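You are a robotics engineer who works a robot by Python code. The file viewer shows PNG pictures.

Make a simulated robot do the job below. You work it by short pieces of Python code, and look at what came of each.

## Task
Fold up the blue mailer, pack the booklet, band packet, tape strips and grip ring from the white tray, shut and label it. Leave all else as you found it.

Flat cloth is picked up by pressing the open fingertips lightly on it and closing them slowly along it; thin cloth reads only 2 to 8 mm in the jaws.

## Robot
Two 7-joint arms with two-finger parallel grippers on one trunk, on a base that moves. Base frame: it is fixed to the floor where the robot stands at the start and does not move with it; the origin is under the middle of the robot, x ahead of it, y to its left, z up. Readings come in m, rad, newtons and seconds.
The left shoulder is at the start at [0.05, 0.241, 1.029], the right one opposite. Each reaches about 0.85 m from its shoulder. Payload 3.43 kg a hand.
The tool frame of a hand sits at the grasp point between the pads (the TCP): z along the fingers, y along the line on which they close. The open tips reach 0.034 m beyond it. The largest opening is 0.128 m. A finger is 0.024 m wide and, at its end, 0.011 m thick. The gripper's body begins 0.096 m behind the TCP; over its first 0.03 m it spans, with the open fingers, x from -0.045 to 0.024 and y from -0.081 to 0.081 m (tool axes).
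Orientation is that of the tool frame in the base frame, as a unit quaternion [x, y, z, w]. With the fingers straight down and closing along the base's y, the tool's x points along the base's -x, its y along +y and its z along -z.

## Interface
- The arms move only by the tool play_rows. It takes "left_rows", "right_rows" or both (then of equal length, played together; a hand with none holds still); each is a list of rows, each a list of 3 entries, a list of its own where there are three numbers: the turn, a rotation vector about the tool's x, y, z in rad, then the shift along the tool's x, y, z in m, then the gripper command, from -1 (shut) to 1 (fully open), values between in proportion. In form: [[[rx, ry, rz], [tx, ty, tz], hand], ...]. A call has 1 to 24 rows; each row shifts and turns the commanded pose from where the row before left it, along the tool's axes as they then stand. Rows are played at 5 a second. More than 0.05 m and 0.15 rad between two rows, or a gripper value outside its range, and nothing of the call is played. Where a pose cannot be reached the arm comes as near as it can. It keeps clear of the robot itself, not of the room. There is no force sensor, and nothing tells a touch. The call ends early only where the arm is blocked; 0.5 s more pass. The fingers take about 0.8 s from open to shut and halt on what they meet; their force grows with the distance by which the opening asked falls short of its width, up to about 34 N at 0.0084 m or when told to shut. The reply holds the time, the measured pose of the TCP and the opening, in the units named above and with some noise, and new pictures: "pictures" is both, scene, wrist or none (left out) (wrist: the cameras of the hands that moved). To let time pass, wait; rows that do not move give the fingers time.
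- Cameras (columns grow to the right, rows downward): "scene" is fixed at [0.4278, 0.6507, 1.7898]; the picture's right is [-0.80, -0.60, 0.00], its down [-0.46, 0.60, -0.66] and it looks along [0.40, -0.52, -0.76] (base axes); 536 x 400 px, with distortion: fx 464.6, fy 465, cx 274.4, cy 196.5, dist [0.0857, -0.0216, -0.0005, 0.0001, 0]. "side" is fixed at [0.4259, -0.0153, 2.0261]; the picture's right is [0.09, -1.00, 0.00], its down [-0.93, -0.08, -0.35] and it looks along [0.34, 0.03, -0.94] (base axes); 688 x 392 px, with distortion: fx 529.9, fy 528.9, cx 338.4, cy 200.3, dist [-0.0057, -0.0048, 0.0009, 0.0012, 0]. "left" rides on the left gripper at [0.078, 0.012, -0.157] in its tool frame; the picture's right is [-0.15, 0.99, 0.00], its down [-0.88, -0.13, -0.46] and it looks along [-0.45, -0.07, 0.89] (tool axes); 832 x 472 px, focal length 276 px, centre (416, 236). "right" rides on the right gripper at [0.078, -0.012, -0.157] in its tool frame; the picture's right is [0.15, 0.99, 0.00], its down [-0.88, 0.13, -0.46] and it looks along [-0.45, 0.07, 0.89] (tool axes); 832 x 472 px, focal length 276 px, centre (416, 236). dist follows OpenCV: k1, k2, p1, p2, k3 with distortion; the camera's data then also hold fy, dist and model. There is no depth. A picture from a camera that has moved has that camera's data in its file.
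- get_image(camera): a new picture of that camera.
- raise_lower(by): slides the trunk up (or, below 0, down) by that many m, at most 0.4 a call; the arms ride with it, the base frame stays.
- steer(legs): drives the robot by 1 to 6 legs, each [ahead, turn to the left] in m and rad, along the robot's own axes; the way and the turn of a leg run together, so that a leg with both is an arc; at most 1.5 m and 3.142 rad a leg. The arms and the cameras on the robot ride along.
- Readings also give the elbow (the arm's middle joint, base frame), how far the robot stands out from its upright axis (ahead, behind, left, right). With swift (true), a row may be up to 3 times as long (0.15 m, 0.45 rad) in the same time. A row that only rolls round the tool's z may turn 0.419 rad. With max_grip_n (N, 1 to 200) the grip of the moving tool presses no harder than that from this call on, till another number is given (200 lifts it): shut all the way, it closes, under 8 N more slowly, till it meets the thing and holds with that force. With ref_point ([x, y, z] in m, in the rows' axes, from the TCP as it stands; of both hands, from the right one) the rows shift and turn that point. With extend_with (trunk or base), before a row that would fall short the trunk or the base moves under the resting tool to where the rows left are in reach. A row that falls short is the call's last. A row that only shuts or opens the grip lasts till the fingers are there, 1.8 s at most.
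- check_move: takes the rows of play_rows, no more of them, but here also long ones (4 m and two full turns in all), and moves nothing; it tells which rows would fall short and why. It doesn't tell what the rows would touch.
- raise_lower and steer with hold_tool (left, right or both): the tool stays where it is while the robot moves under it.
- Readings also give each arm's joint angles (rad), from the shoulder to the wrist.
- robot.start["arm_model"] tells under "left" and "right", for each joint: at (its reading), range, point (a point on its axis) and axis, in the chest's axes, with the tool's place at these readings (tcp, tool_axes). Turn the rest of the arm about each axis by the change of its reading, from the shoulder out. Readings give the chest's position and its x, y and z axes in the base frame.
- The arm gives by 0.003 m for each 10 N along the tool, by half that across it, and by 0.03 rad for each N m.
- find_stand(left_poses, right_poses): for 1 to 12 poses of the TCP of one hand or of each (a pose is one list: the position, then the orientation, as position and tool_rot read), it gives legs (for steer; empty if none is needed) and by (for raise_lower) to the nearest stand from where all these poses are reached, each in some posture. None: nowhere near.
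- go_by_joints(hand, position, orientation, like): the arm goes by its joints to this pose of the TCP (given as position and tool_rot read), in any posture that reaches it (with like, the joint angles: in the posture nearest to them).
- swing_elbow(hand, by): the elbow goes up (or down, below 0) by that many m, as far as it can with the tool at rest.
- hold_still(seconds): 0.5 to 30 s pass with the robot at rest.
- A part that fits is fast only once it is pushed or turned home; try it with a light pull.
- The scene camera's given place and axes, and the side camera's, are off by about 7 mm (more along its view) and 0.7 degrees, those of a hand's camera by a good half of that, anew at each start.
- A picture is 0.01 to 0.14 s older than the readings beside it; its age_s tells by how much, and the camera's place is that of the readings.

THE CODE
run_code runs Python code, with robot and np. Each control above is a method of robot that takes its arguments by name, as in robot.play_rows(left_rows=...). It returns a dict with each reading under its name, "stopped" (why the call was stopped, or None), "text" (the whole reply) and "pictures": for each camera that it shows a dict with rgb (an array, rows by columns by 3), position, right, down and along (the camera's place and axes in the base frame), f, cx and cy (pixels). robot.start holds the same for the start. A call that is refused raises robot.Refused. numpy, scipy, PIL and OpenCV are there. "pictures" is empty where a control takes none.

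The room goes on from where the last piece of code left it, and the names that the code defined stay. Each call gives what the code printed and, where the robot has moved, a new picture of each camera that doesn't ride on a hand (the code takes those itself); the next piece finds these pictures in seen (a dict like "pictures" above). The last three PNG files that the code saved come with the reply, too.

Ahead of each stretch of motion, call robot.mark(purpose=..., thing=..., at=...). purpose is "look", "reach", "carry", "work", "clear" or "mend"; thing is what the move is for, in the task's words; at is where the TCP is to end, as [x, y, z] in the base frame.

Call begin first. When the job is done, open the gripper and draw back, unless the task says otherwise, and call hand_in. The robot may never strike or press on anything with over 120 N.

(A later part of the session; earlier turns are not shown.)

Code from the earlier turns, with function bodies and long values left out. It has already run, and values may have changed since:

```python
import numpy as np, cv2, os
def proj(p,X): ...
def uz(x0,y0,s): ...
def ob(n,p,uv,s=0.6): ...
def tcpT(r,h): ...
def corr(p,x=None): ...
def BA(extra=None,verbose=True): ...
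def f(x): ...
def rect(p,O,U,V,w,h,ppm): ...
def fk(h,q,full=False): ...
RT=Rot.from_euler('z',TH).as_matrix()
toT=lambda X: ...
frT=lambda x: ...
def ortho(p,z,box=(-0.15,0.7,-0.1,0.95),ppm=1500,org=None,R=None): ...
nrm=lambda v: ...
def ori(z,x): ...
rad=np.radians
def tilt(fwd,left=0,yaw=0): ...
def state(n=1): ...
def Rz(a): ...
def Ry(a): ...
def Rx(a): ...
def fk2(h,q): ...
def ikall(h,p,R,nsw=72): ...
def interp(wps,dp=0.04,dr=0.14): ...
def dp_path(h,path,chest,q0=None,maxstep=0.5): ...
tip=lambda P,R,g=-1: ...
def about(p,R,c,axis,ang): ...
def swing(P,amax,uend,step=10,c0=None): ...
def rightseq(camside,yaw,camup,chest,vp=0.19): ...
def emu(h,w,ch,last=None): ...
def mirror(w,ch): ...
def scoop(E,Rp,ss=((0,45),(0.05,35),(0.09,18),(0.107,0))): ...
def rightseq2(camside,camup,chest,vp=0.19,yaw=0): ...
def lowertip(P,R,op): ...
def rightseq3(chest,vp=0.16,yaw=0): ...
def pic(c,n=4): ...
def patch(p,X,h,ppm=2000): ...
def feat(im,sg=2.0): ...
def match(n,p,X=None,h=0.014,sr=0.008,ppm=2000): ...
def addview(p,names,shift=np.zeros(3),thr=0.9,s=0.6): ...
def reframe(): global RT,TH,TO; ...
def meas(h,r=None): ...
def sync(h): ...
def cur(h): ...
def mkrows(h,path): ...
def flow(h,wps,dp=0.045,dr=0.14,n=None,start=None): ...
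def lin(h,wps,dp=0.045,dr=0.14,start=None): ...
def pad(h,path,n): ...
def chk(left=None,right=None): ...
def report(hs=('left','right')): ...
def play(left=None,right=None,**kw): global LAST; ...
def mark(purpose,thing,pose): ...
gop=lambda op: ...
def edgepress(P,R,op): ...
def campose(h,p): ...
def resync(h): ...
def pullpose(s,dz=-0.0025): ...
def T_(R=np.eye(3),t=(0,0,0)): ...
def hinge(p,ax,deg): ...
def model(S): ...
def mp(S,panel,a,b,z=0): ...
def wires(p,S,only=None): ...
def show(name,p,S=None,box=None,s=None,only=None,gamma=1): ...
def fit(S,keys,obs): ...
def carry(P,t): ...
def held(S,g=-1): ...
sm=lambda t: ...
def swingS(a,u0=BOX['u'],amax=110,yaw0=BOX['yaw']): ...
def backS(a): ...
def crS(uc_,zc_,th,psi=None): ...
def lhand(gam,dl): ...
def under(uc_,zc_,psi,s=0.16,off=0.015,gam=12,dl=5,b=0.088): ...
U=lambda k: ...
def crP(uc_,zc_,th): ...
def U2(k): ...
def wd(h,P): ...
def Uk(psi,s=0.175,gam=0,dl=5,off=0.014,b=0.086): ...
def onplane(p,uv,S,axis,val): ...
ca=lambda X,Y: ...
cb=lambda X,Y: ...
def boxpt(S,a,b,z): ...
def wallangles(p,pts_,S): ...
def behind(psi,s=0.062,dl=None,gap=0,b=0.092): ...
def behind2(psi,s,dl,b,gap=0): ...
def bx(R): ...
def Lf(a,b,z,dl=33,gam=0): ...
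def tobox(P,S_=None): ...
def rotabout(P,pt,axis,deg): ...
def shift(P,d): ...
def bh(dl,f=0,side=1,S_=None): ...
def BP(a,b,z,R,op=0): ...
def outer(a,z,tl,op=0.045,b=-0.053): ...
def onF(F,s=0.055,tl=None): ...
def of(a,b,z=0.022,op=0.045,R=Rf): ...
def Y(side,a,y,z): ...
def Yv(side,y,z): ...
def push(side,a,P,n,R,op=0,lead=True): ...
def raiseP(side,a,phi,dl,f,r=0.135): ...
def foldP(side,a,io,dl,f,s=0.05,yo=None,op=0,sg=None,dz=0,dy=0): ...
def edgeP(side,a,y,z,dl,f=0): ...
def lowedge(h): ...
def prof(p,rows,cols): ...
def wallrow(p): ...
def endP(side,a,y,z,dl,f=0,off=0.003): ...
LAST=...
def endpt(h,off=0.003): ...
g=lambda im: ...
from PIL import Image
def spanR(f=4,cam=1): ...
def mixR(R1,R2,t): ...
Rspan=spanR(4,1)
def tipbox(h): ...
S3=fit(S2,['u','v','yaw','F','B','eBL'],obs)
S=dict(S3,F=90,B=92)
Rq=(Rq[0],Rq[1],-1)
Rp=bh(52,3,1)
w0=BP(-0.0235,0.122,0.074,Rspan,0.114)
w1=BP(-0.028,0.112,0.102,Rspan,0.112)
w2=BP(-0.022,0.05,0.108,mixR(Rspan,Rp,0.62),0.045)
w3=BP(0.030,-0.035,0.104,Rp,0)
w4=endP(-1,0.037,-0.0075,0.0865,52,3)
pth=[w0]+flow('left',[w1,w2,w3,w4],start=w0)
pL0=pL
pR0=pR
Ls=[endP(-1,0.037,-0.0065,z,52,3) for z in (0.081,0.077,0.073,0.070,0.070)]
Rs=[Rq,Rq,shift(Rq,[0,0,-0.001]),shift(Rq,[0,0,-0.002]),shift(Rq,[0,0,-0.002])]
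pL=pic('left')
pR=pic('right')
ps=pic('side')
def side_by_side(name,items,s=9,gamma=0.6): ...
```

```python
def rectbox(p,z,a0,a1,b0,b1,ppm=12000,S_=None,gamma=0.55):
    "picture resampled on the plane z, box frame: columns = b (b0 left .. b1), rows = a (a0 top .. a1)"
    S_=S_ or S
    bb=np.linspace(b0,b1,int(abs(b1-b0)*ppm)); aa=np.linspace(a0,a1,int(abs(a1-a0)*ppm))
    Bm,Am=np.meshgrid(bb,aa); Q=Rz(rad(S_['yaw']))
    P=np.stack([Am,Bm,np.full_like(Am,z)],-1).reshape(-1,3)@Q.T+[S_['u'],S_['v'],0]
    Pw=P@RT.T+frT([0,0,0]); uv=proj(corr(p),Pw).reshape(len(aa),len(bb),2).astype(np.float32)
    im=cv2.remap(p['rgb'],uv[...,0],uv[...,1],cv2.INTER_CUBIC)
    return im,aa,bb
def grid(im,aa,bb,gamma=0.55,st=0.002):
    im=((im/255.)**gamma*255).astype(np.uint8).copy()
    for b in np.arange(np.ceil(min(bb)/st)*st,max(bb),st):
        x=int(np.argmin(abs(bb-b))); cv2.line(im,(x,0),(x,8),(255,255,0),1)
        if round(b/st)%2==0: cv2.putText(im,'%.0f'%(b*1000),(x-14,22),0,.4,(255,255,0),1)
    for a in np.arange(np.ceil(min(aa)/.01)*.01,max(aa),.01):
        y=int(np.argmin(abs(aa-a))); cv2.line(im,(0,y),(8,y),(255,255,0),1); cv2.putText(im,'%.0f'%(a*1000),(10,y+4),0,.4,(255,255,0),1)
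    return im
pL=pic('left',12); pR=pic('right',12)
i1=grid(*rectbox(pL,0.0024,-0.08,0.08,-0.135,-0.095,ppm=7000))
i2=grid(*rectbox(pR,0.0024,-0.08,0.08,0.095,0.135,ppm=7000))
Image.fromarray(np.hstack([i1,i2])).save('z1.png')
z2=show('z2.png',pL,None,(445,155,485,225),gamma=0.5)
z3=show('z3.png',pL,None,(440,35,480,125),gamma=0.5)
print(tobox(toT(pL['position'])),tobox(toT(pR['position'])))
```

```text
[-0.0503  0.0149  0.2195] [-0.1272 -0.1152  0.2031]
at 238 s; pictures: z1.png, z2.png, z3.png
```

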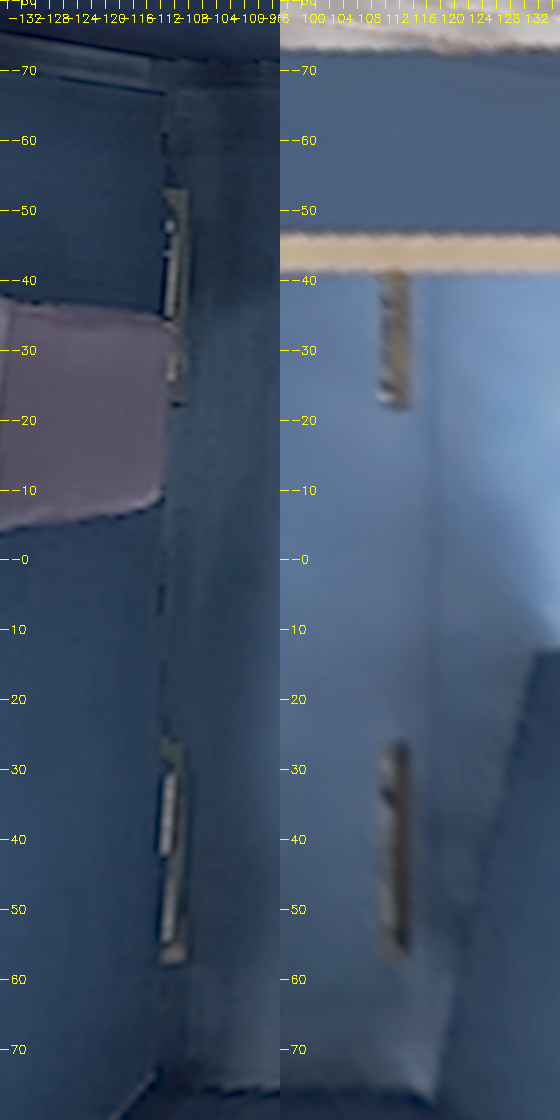

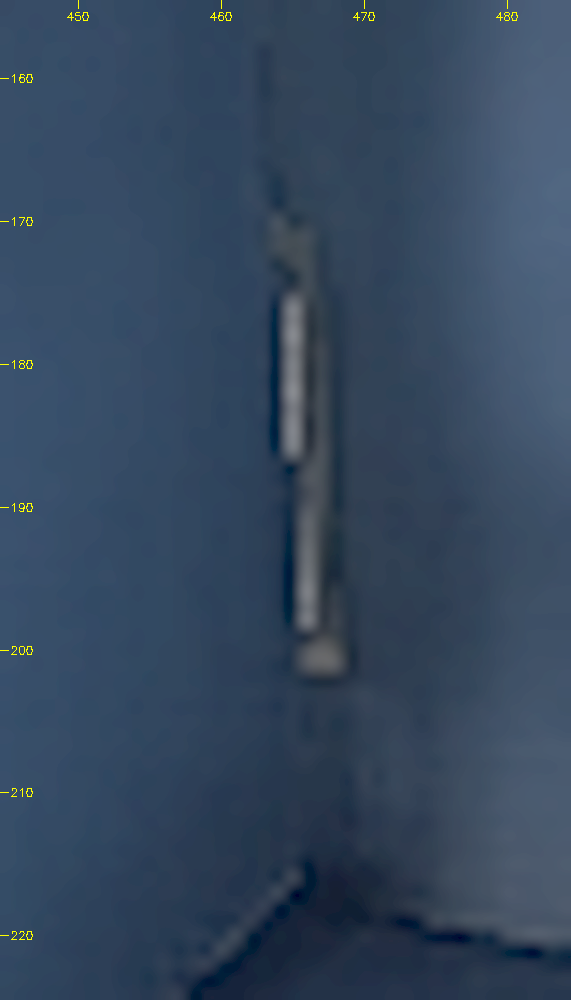

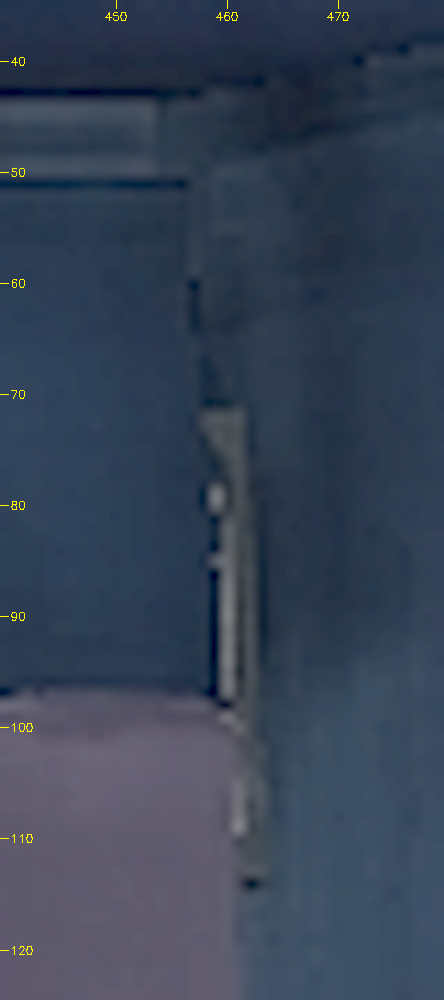

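```python
Lup=endP(-1,0.037,-0.0066,0.0825,52,3)
Rl=(shift(Rq,[0,0.0008,-0.001])[0],Rq[1],gop(0.0127))
Rh=(Rl[0],Rl[1],-1)
mark('work','blue mailer: centre right tabs over their slots',Lup)
play(left=[Lup]*5,right=[Rh,Rl,Rl,Rl,Rl])
robot.hold_still(seconds=0.6)
pL1=pL; pR1=pR
pL=pic('left',8); pR=pic('right',8)
i0=grid(*rectbox(pL1,0.0024,-0.08,0.08,-0.125,-0.10,ppm=7000))
i1=grid(*rectbox(pL,0.0024,-0.08,0.08,-0.125,-0.10,ppm=7000))
Image.fromarray(np.hstack([i0,i1])).save('z1.png')
side_by_side('z2.png',[(pR1,(395,150,450,215)),(pR,(395,150,450,215))],s=13)
side_by_side('z3.png',[(pL1,(448,155,485,225)),(pL,(448,155,485,225))],s=14,gamma=0.5)
print(robot.hold_still(seconds=0.5)['right_opening'] if False else '')
```

```text
NOTE None ["left joints allow a turn about the tool's z of: [4.014, -2.094]", "right joints allow a turn about the tool's z of: [2.443, -3.84]"]
t 239.3 chest [-0.4508  0.3152  0.3547]
left tcp [0.1162 0.1516 0.1089] tip [0.1205 0.1312 0.0821] err mm [ 0.4  1.4 -2.2] rot [ 0.003 -0.001  0.002] open 0.0 q [1.288, -0.075, -1.253, 0.942, 1.44, -1.072, 1.009]
right tcp [0.0545 0.1204 0.0557] tip [0.0593 0.1184 0.0221] err mm [-0.3 -0.4 -2.9] rot [-0.     0.006 -0.   ] open 0.0135 q [1.08, 0.668, -1.117, 1.731, 1.059, -1.717, 0.813]
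at 240 s; pictures: scene, side, z1.png, z2.png, z3.png
```

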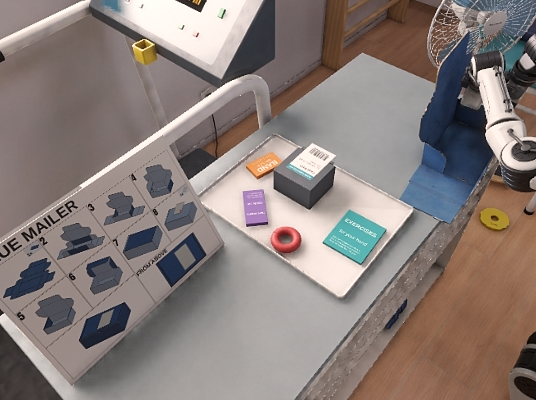

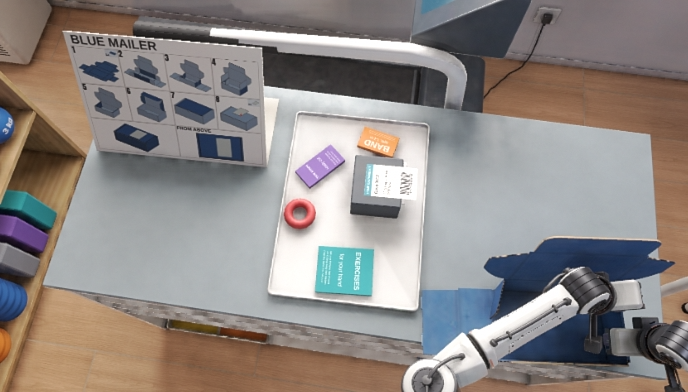

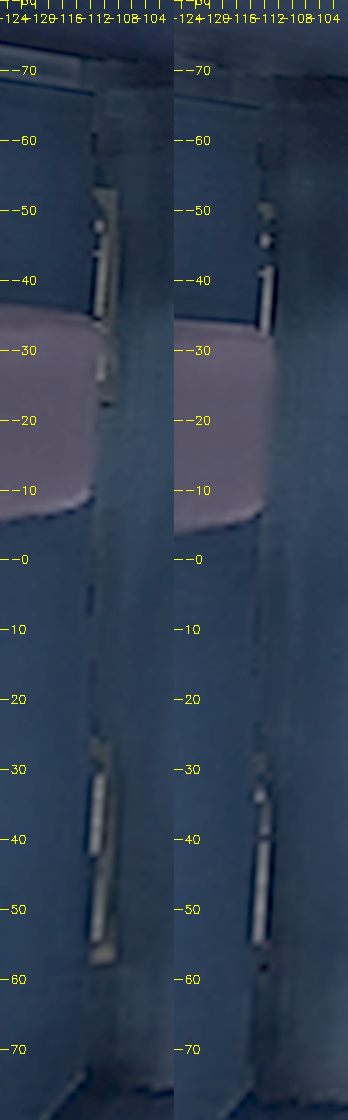

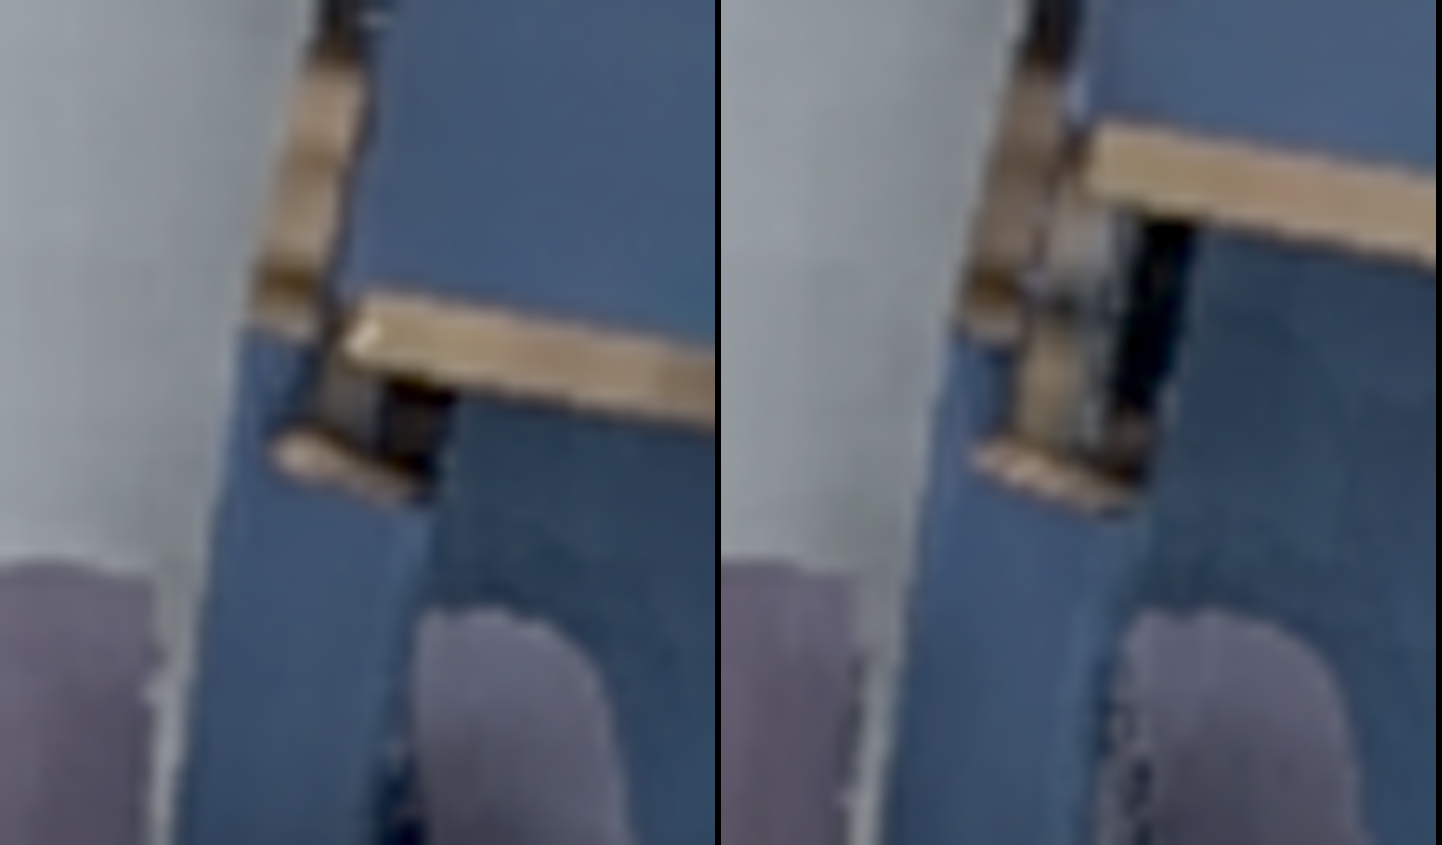

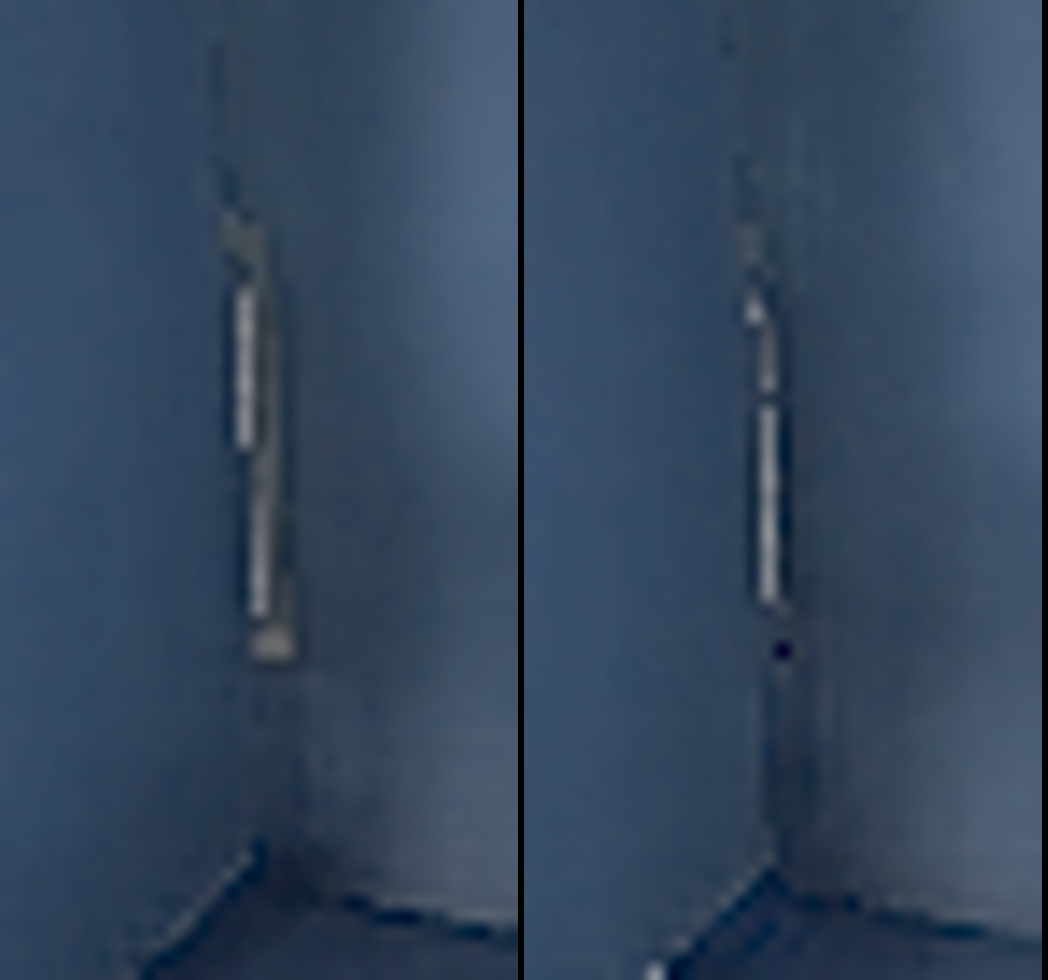

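```python
aax=Rz(rad(S['yaw']))@[1,0,0]; bax=Rz(rad(S['yaw']))@[0,1,0]
pv=Y(-1,-0.025,0.0012,0.079)
Rt=rotabout(Rl,pv,aax,-0.9)
print('tip shift',tobox(Rt[0]+0.034*Rt[1][:,2])-tobox(Rl[0]+0.034*Rl[1][:,2]))
Rt=shift(Rt,[0,0,-0.002])
if (Rt[0]+0.034*Rt[1][:,2])[1]<(Rl[0]+0.034*Rl[1][:,2])[1]:
    play(right=[Rt,Rt])
pL1=pL; pR1=pR
pL=pic('left',8); pR=pic('right',8)
side_by_side('z2.png',[(pR1,(395,150,450,215)),(pR,(395,150,450,215))],s=13)
side_by_side('z3.png',[(pL1,(448,155,485,225)),(pL,(448,155,485,225)),(pL,(445,50,482,120))],s=14,gamma=0.5)
```

```text
tip shift [ 0.     -0.0008 -0.    ]
NOTE None ["right joints allow a turn about the tool's z of: [2.443, -3.84]"]
t 240.5 chest [-0.4509  0.3151  0.3547]
right tcp [0.0546 0.1202 0.0554] tip [0.0596 0.1177 0.0219] err mm [-0.2 -0.3 -1.1] rot [0.001 0.002 0.003] open 0.0139 q [1.084, 0.663, -1.126, 1.733, 1.047, -1.724, 0.813]
at 241 s; pictures: scene, side, z2.png, z3.png
```

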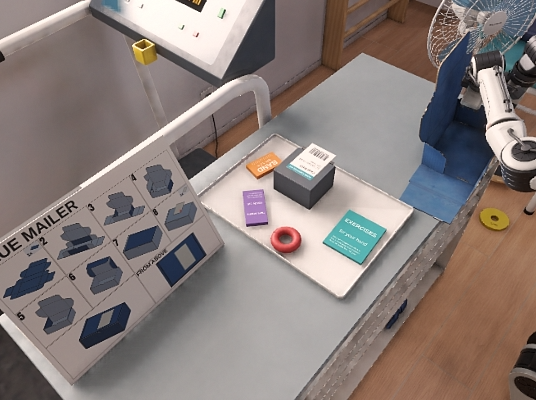

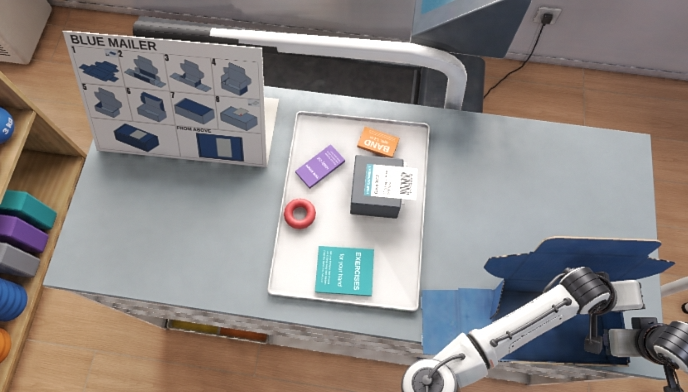

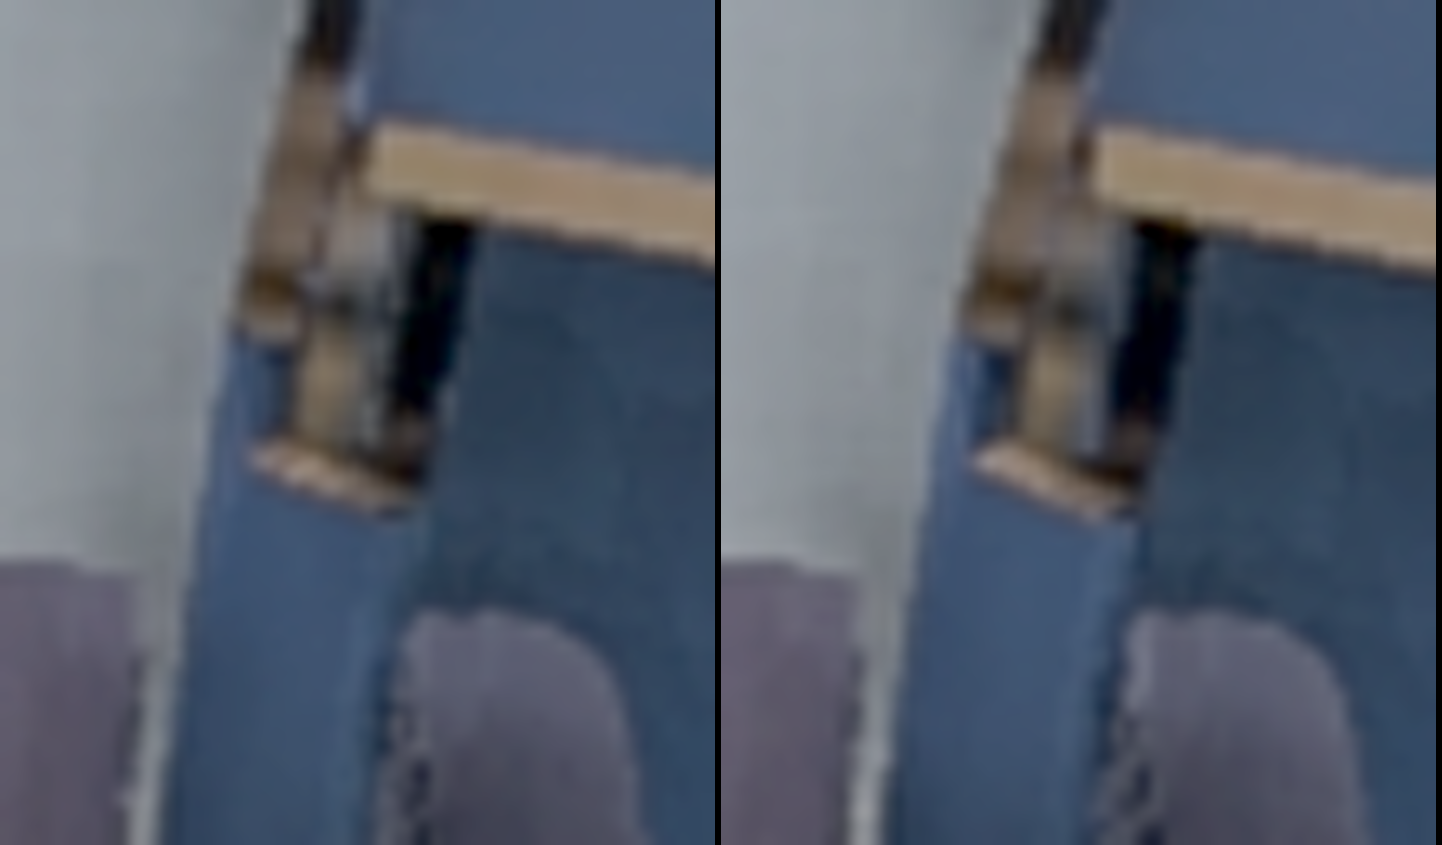

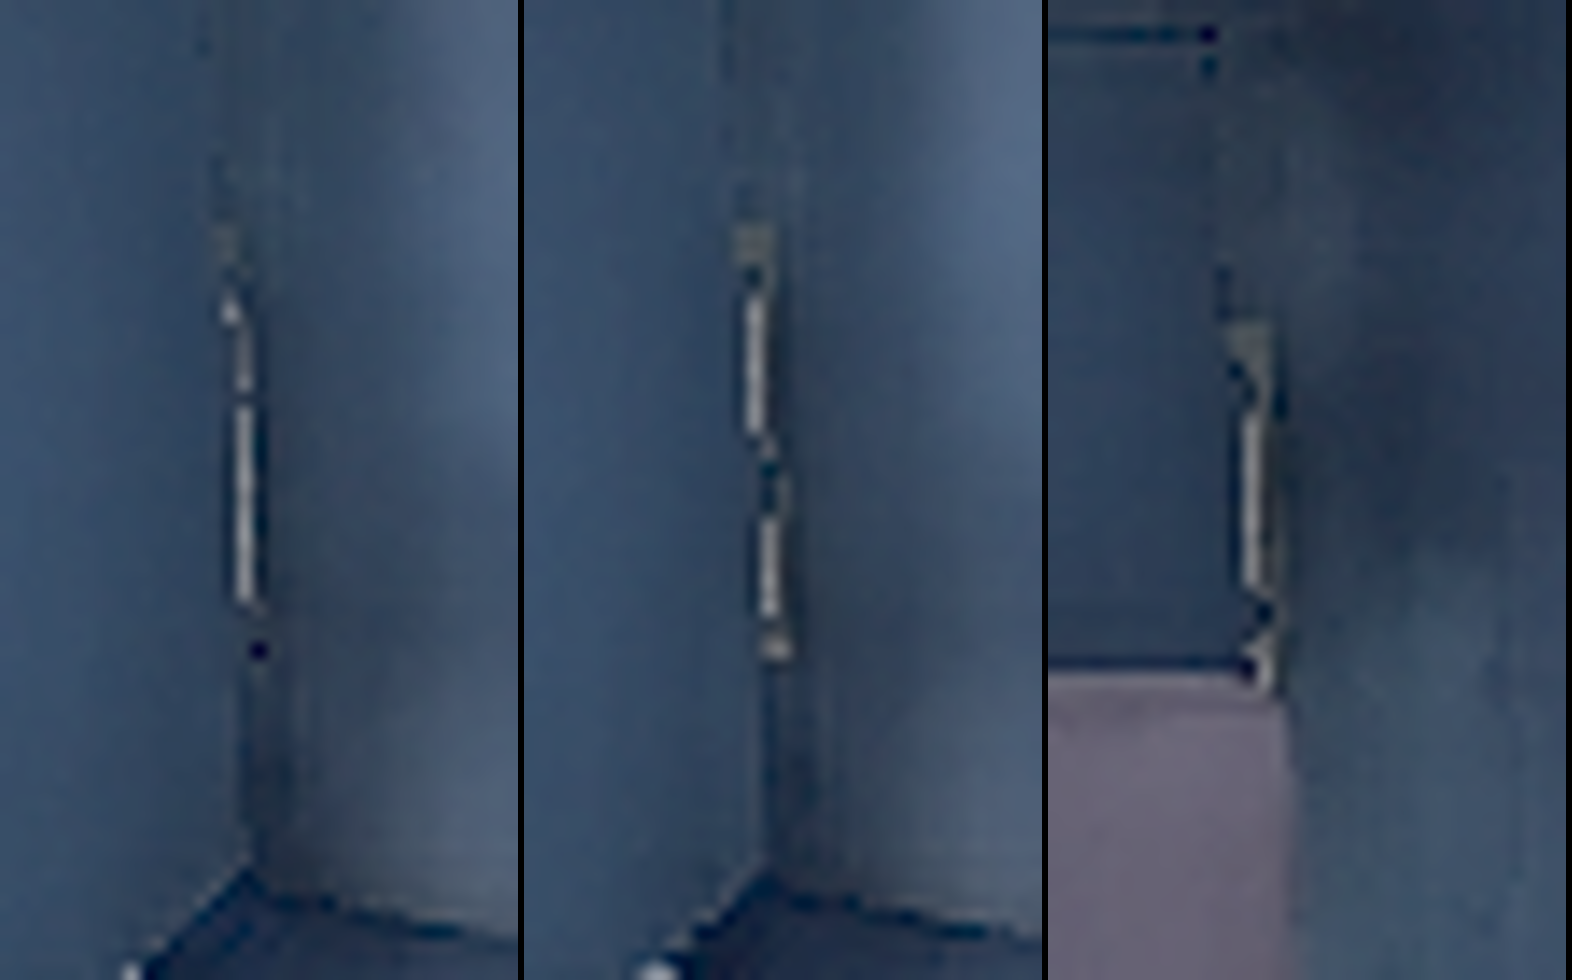

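```python
Rt2=rotabout(Rt,pv,aax,-0.4)
Ls=[endP(-1,0.037,-0.0066,z,52,3) for z in (0.0825,0.080,0.0765,0.073,0.071,0.071)]
Rs=[Rt2,Rt2,Rt2,shift(Rt2,[0,0,-0.001]),shift(Rt2,[0,0,-0.0015]),shift(Rt2,[0,0,-0.0015])]
mark('work','blue mailer: press right wall top down, tabs into slots',Ls[-1])
play(left=Ls,right=Rs)
print(endpt('left'))
pL1=pL; pR1=pR
pL=pic('left',8); pR=pic('right',8)
side_by_side('z2.png',[(pR1,(395,150,450,215)),(pR,(395,150,450,215))],s=13)
side_by_side('z3.png',[(pL1,(448,155,485,225)),(pL,(448,155,485,225)),(pL,(445,50,482,120))],s=14,gamma=0.5)
```

```text
NOTE None ["left joints allow a turn about the tool's z of: [3.84, -2.094]", "right joints allow a turn about the tool's z of: [2.443, -3.84]"]
t 242.0 chest [-0.4523  0.3168  0.3544]
left tcp [0.1162 0.1489 0.1076] tip [0.1205 0.1281 0.0811] err mm [ 0.5 -1.3  8. ] rot [-0.011 -0.001 -0.001] open 0.0 q [1.276, -0.072, -1.244, 0.942, 1.443, -1.059, 0.991]
right tcp [0.0547 0.1206 0.0567] tip [0.0598 0.1177 0.0232] err mm [-0.2  0.2  1.7] rot [-0.001  0.     0.   ] open 0.0144 q [1.086, 0.66, -1.129, 1.728, 1.038, -1.728, 0.817]
[ 0.0373 -0.0049  0.0792]
at 242 s; pictures: scene, side, z2.png, z3.png
```

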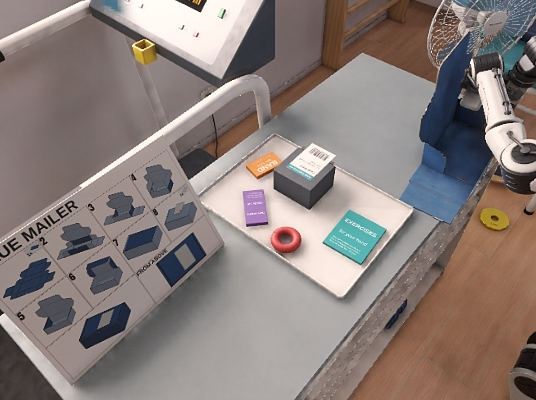

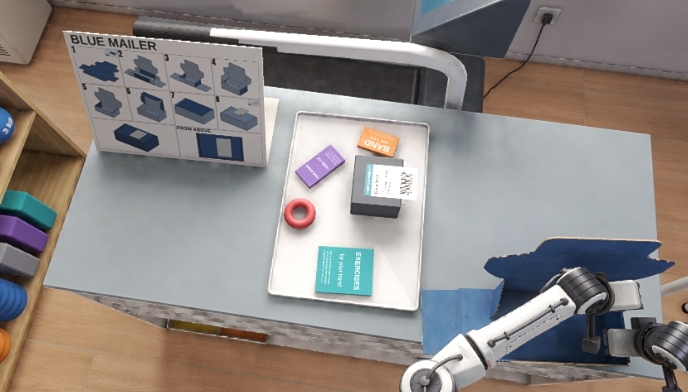

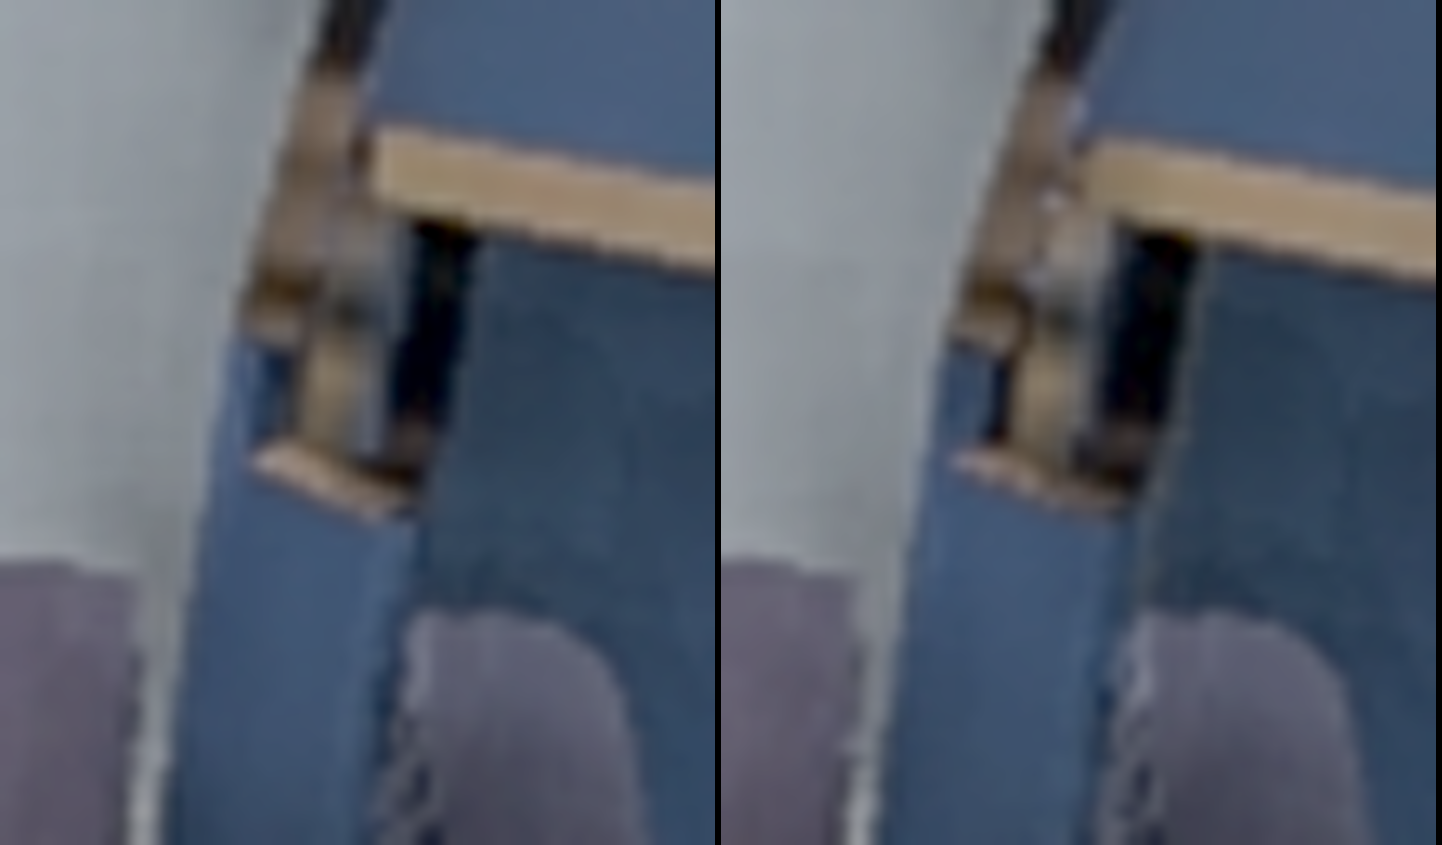

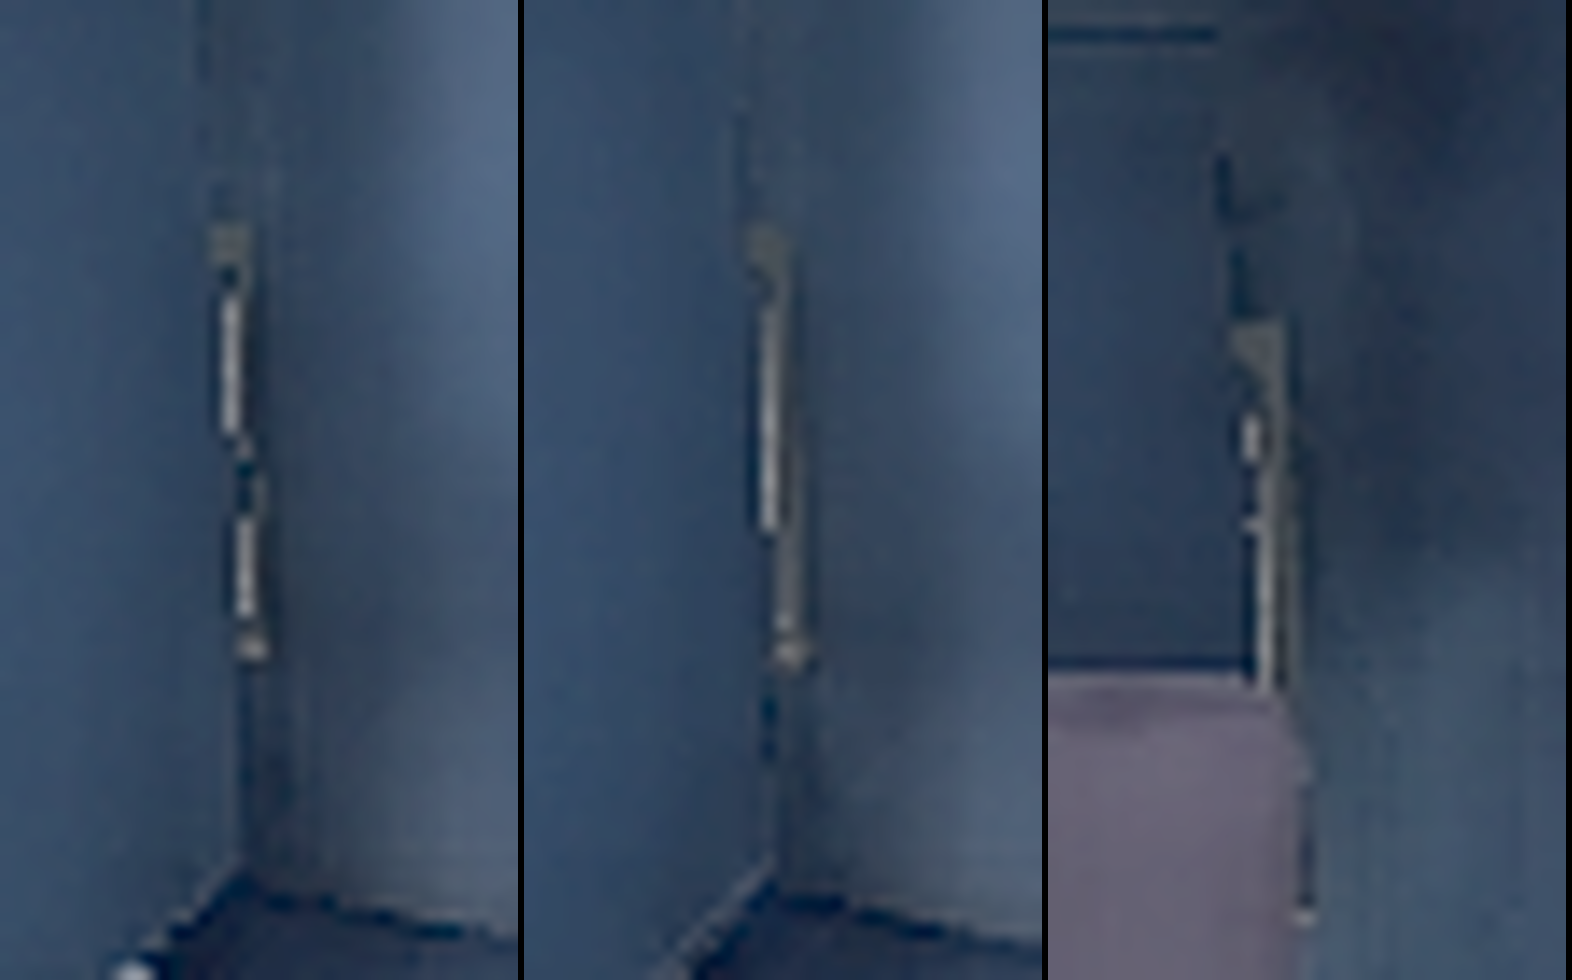

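```python
r=robot.hold_still(seconds=18); LAST=r
print([l for l in r['text'].split('\n') if 'click' in l.lower() or 'opening' in l]); print(endpt('left'))
pLp=pic('left',6); pRp=pic('right',6)
Lup=endP(-1,0.037,-0.010,0.088,52,3)
Rc=cur('right'); Ro=(Rc[0]+np.array([0,0.002,0.001]),Rc[1],gop(0.0205))
mark('work','blue mailer: check that the right tabs hold',Lup)
play(left=[endP(-1,0.037,-0.0066,0.080,52,3),Lup,Lup,Lup,Lup],right=[Rc,Rc,Ro,Ro,Ro])
pL=pic('left',8); pR=pic('right',8)
side_by_side('z2.png',[(pRp,(395,150,450,215)),(pR,(395,150,450,215))],s=13)
side_by_side('z3.png',[(pLp,(448,155,485,225)),(pL,(445,150,485,225)),(pL,(440,45,482,120))],s=13,gamma=0.5)
z1=show('z1.png',pR,None,(340,90,832,400),gamma=0.7)
```

```text
['left_opening: 0.0', 'right_opening: 0.0144']
[ 0.0373 -0.0052  0.0788]
NOTE None ["left joints allow a turn about the tool's z of: [4.014, -1.92]", "right joints allow a turn about the tool's z of: [2.443, -3.84]"]
t 261.4 chest [-0.4503  0.315   0.3565]
left tcp [0.1151 0.1534 0.1133] tip [0.1194 0.1329 0.0865] err mm [-0.3 -0.2 -3.3] rot [ 0.003 -0.001  0.   ] open 0.0 q [1.288, -0.065, -1.244, 0.962, 1.435, -1.082, 1.018]
right tcp [0.0551 0.1228 0.0551] tip [0.06   0.1199 0.0216] err mm [ 0.2  0.4 -0.9] rot [-0.002  0.006  0.002] open 0.0204 q [1.098, 0.656, -1.152, 1.726, 1.049, -1.721, 0.831]
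at 261 s; pictures: scene, side, z2.png, z3.png, z1.png
```

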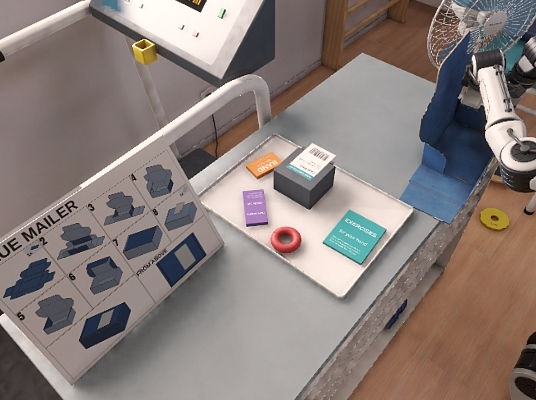

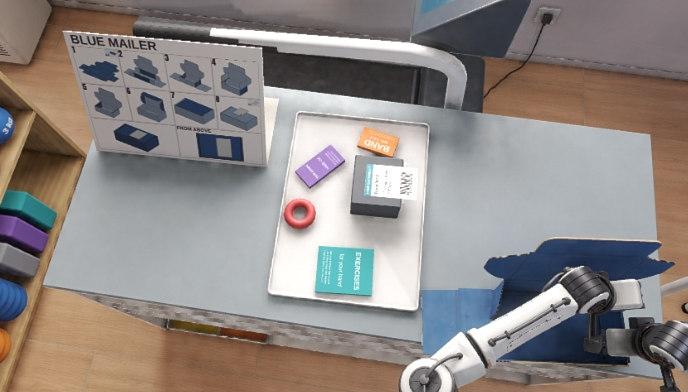

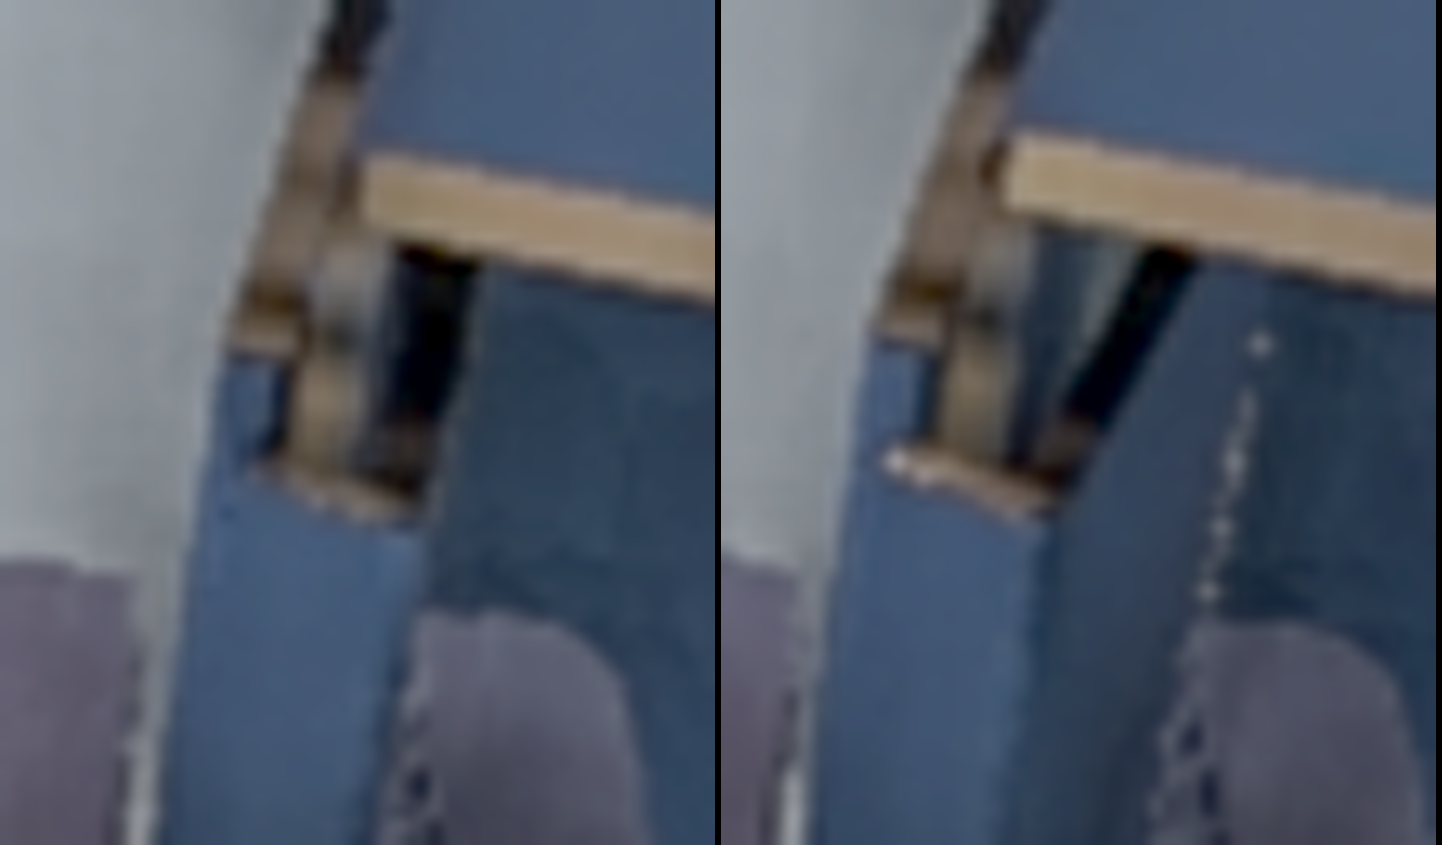

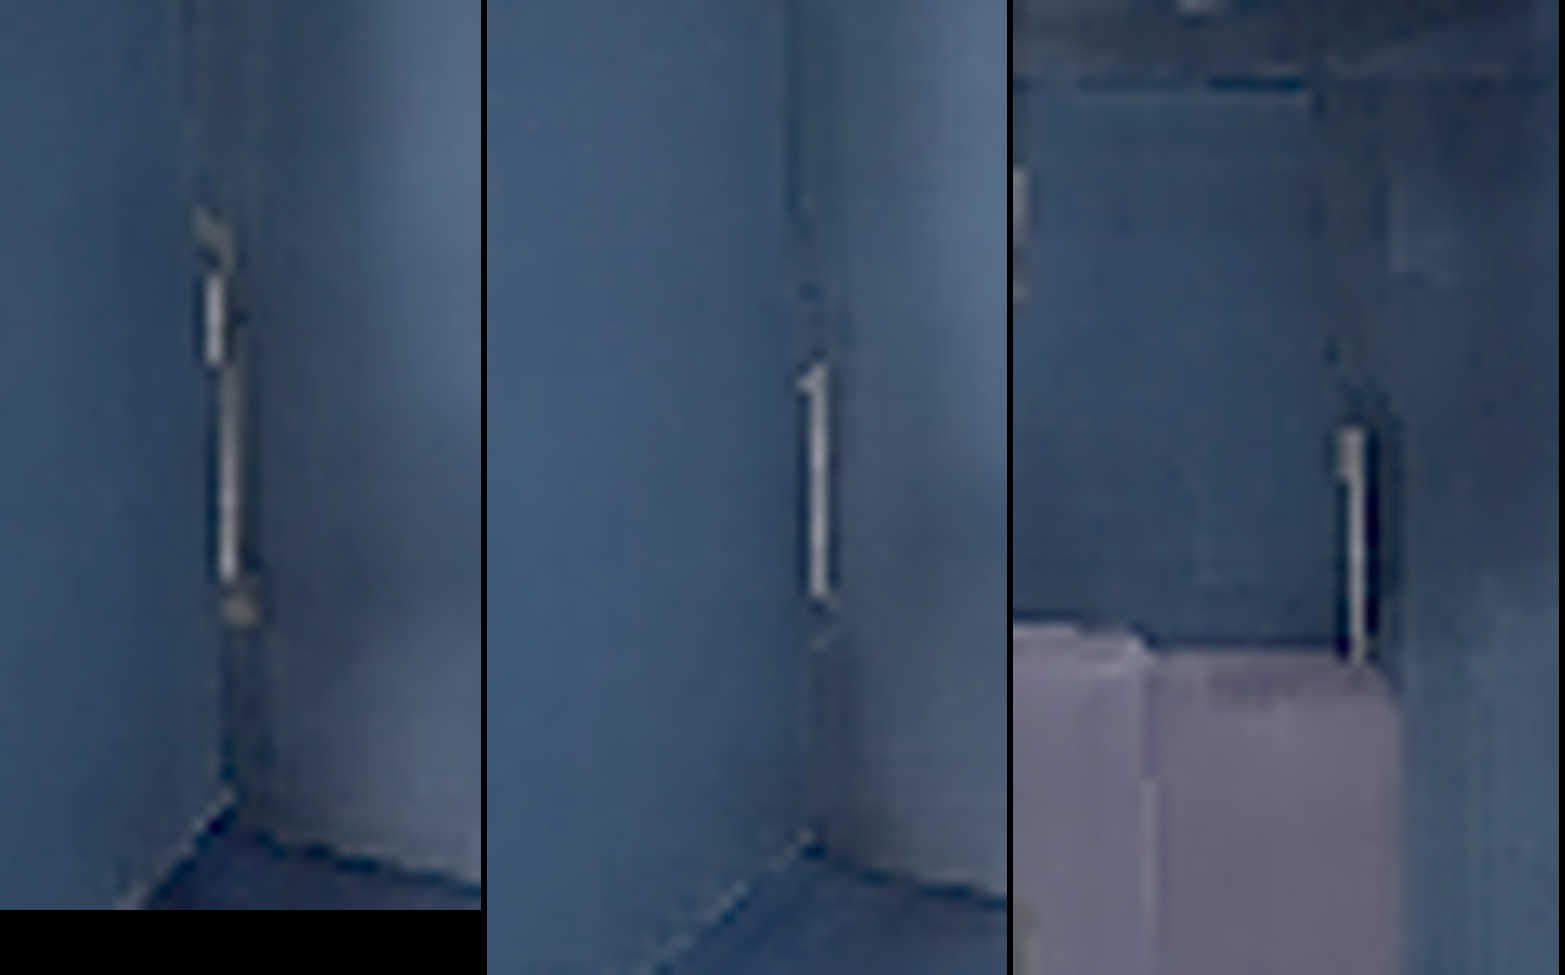

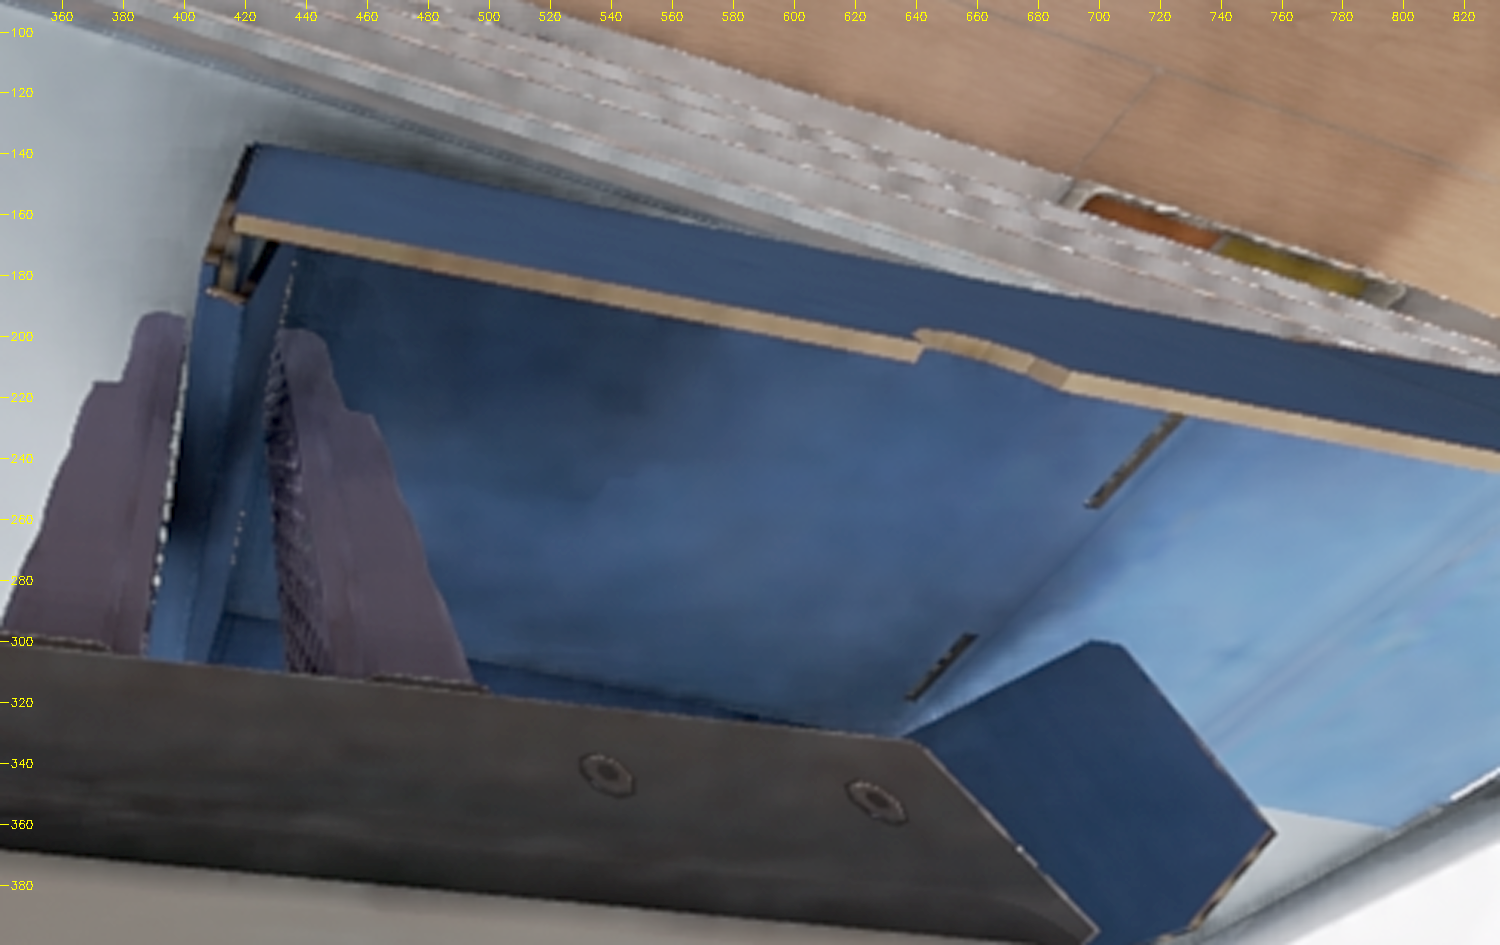

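```python
Lh=endP(-1,0.037,-0.0068,0.0845,52,3)
mark('mend','blue mailer: centre right tabs over their slots',Rt2)
play(left=[Lh]*4,right=[Rt2]*4)
robot.hold_still(seconds=0.5)
pL1=pic('left',8); pR1=pic('right',8)
side_by_side('z3.png',[(pL1,(448,155,485,225)),(pL1,(445,50,482,120))],s=14,gamma=0.5)
z1=show('z1.png',pL1,None,(380,110,470,230),gamma=0.6)
print(endpt('left'))
```

```text
NOTE None ["left joints allow a turn about the tool's z of: [4.014, -1.92]", "right joints allow a turn about the tool's z of: [2.443, -3.84]"]
t 262.3 chest [-0.4503  0.3149  0.3565]
left tcp [0.1151 0.1508 0.1103] tip [0.1194 0.1303 0.0835] err mm [-0.6  0.3 -2.8] rot [ 0.003 -0.001  0.   ] open 0.0 q [1.285, -0.073, -1.246, 0.949, 1.431, -1.077, 1.012]
right tcp [0.0552 0.1202 0.0568] tip [0.0602 0.1175 0.0233] err mm [ 0.4 -0.2  0.3] rot [ 0.003  0.002 -0.001] open 0.0136 q [1.098, 0.663, -1.147, 1.731, 1.051, -1.721, 0.827]
[ 0.0365 -0.0073  0.0816]
at 263 s; pictures: scene, side, z3.png, z1.png
```

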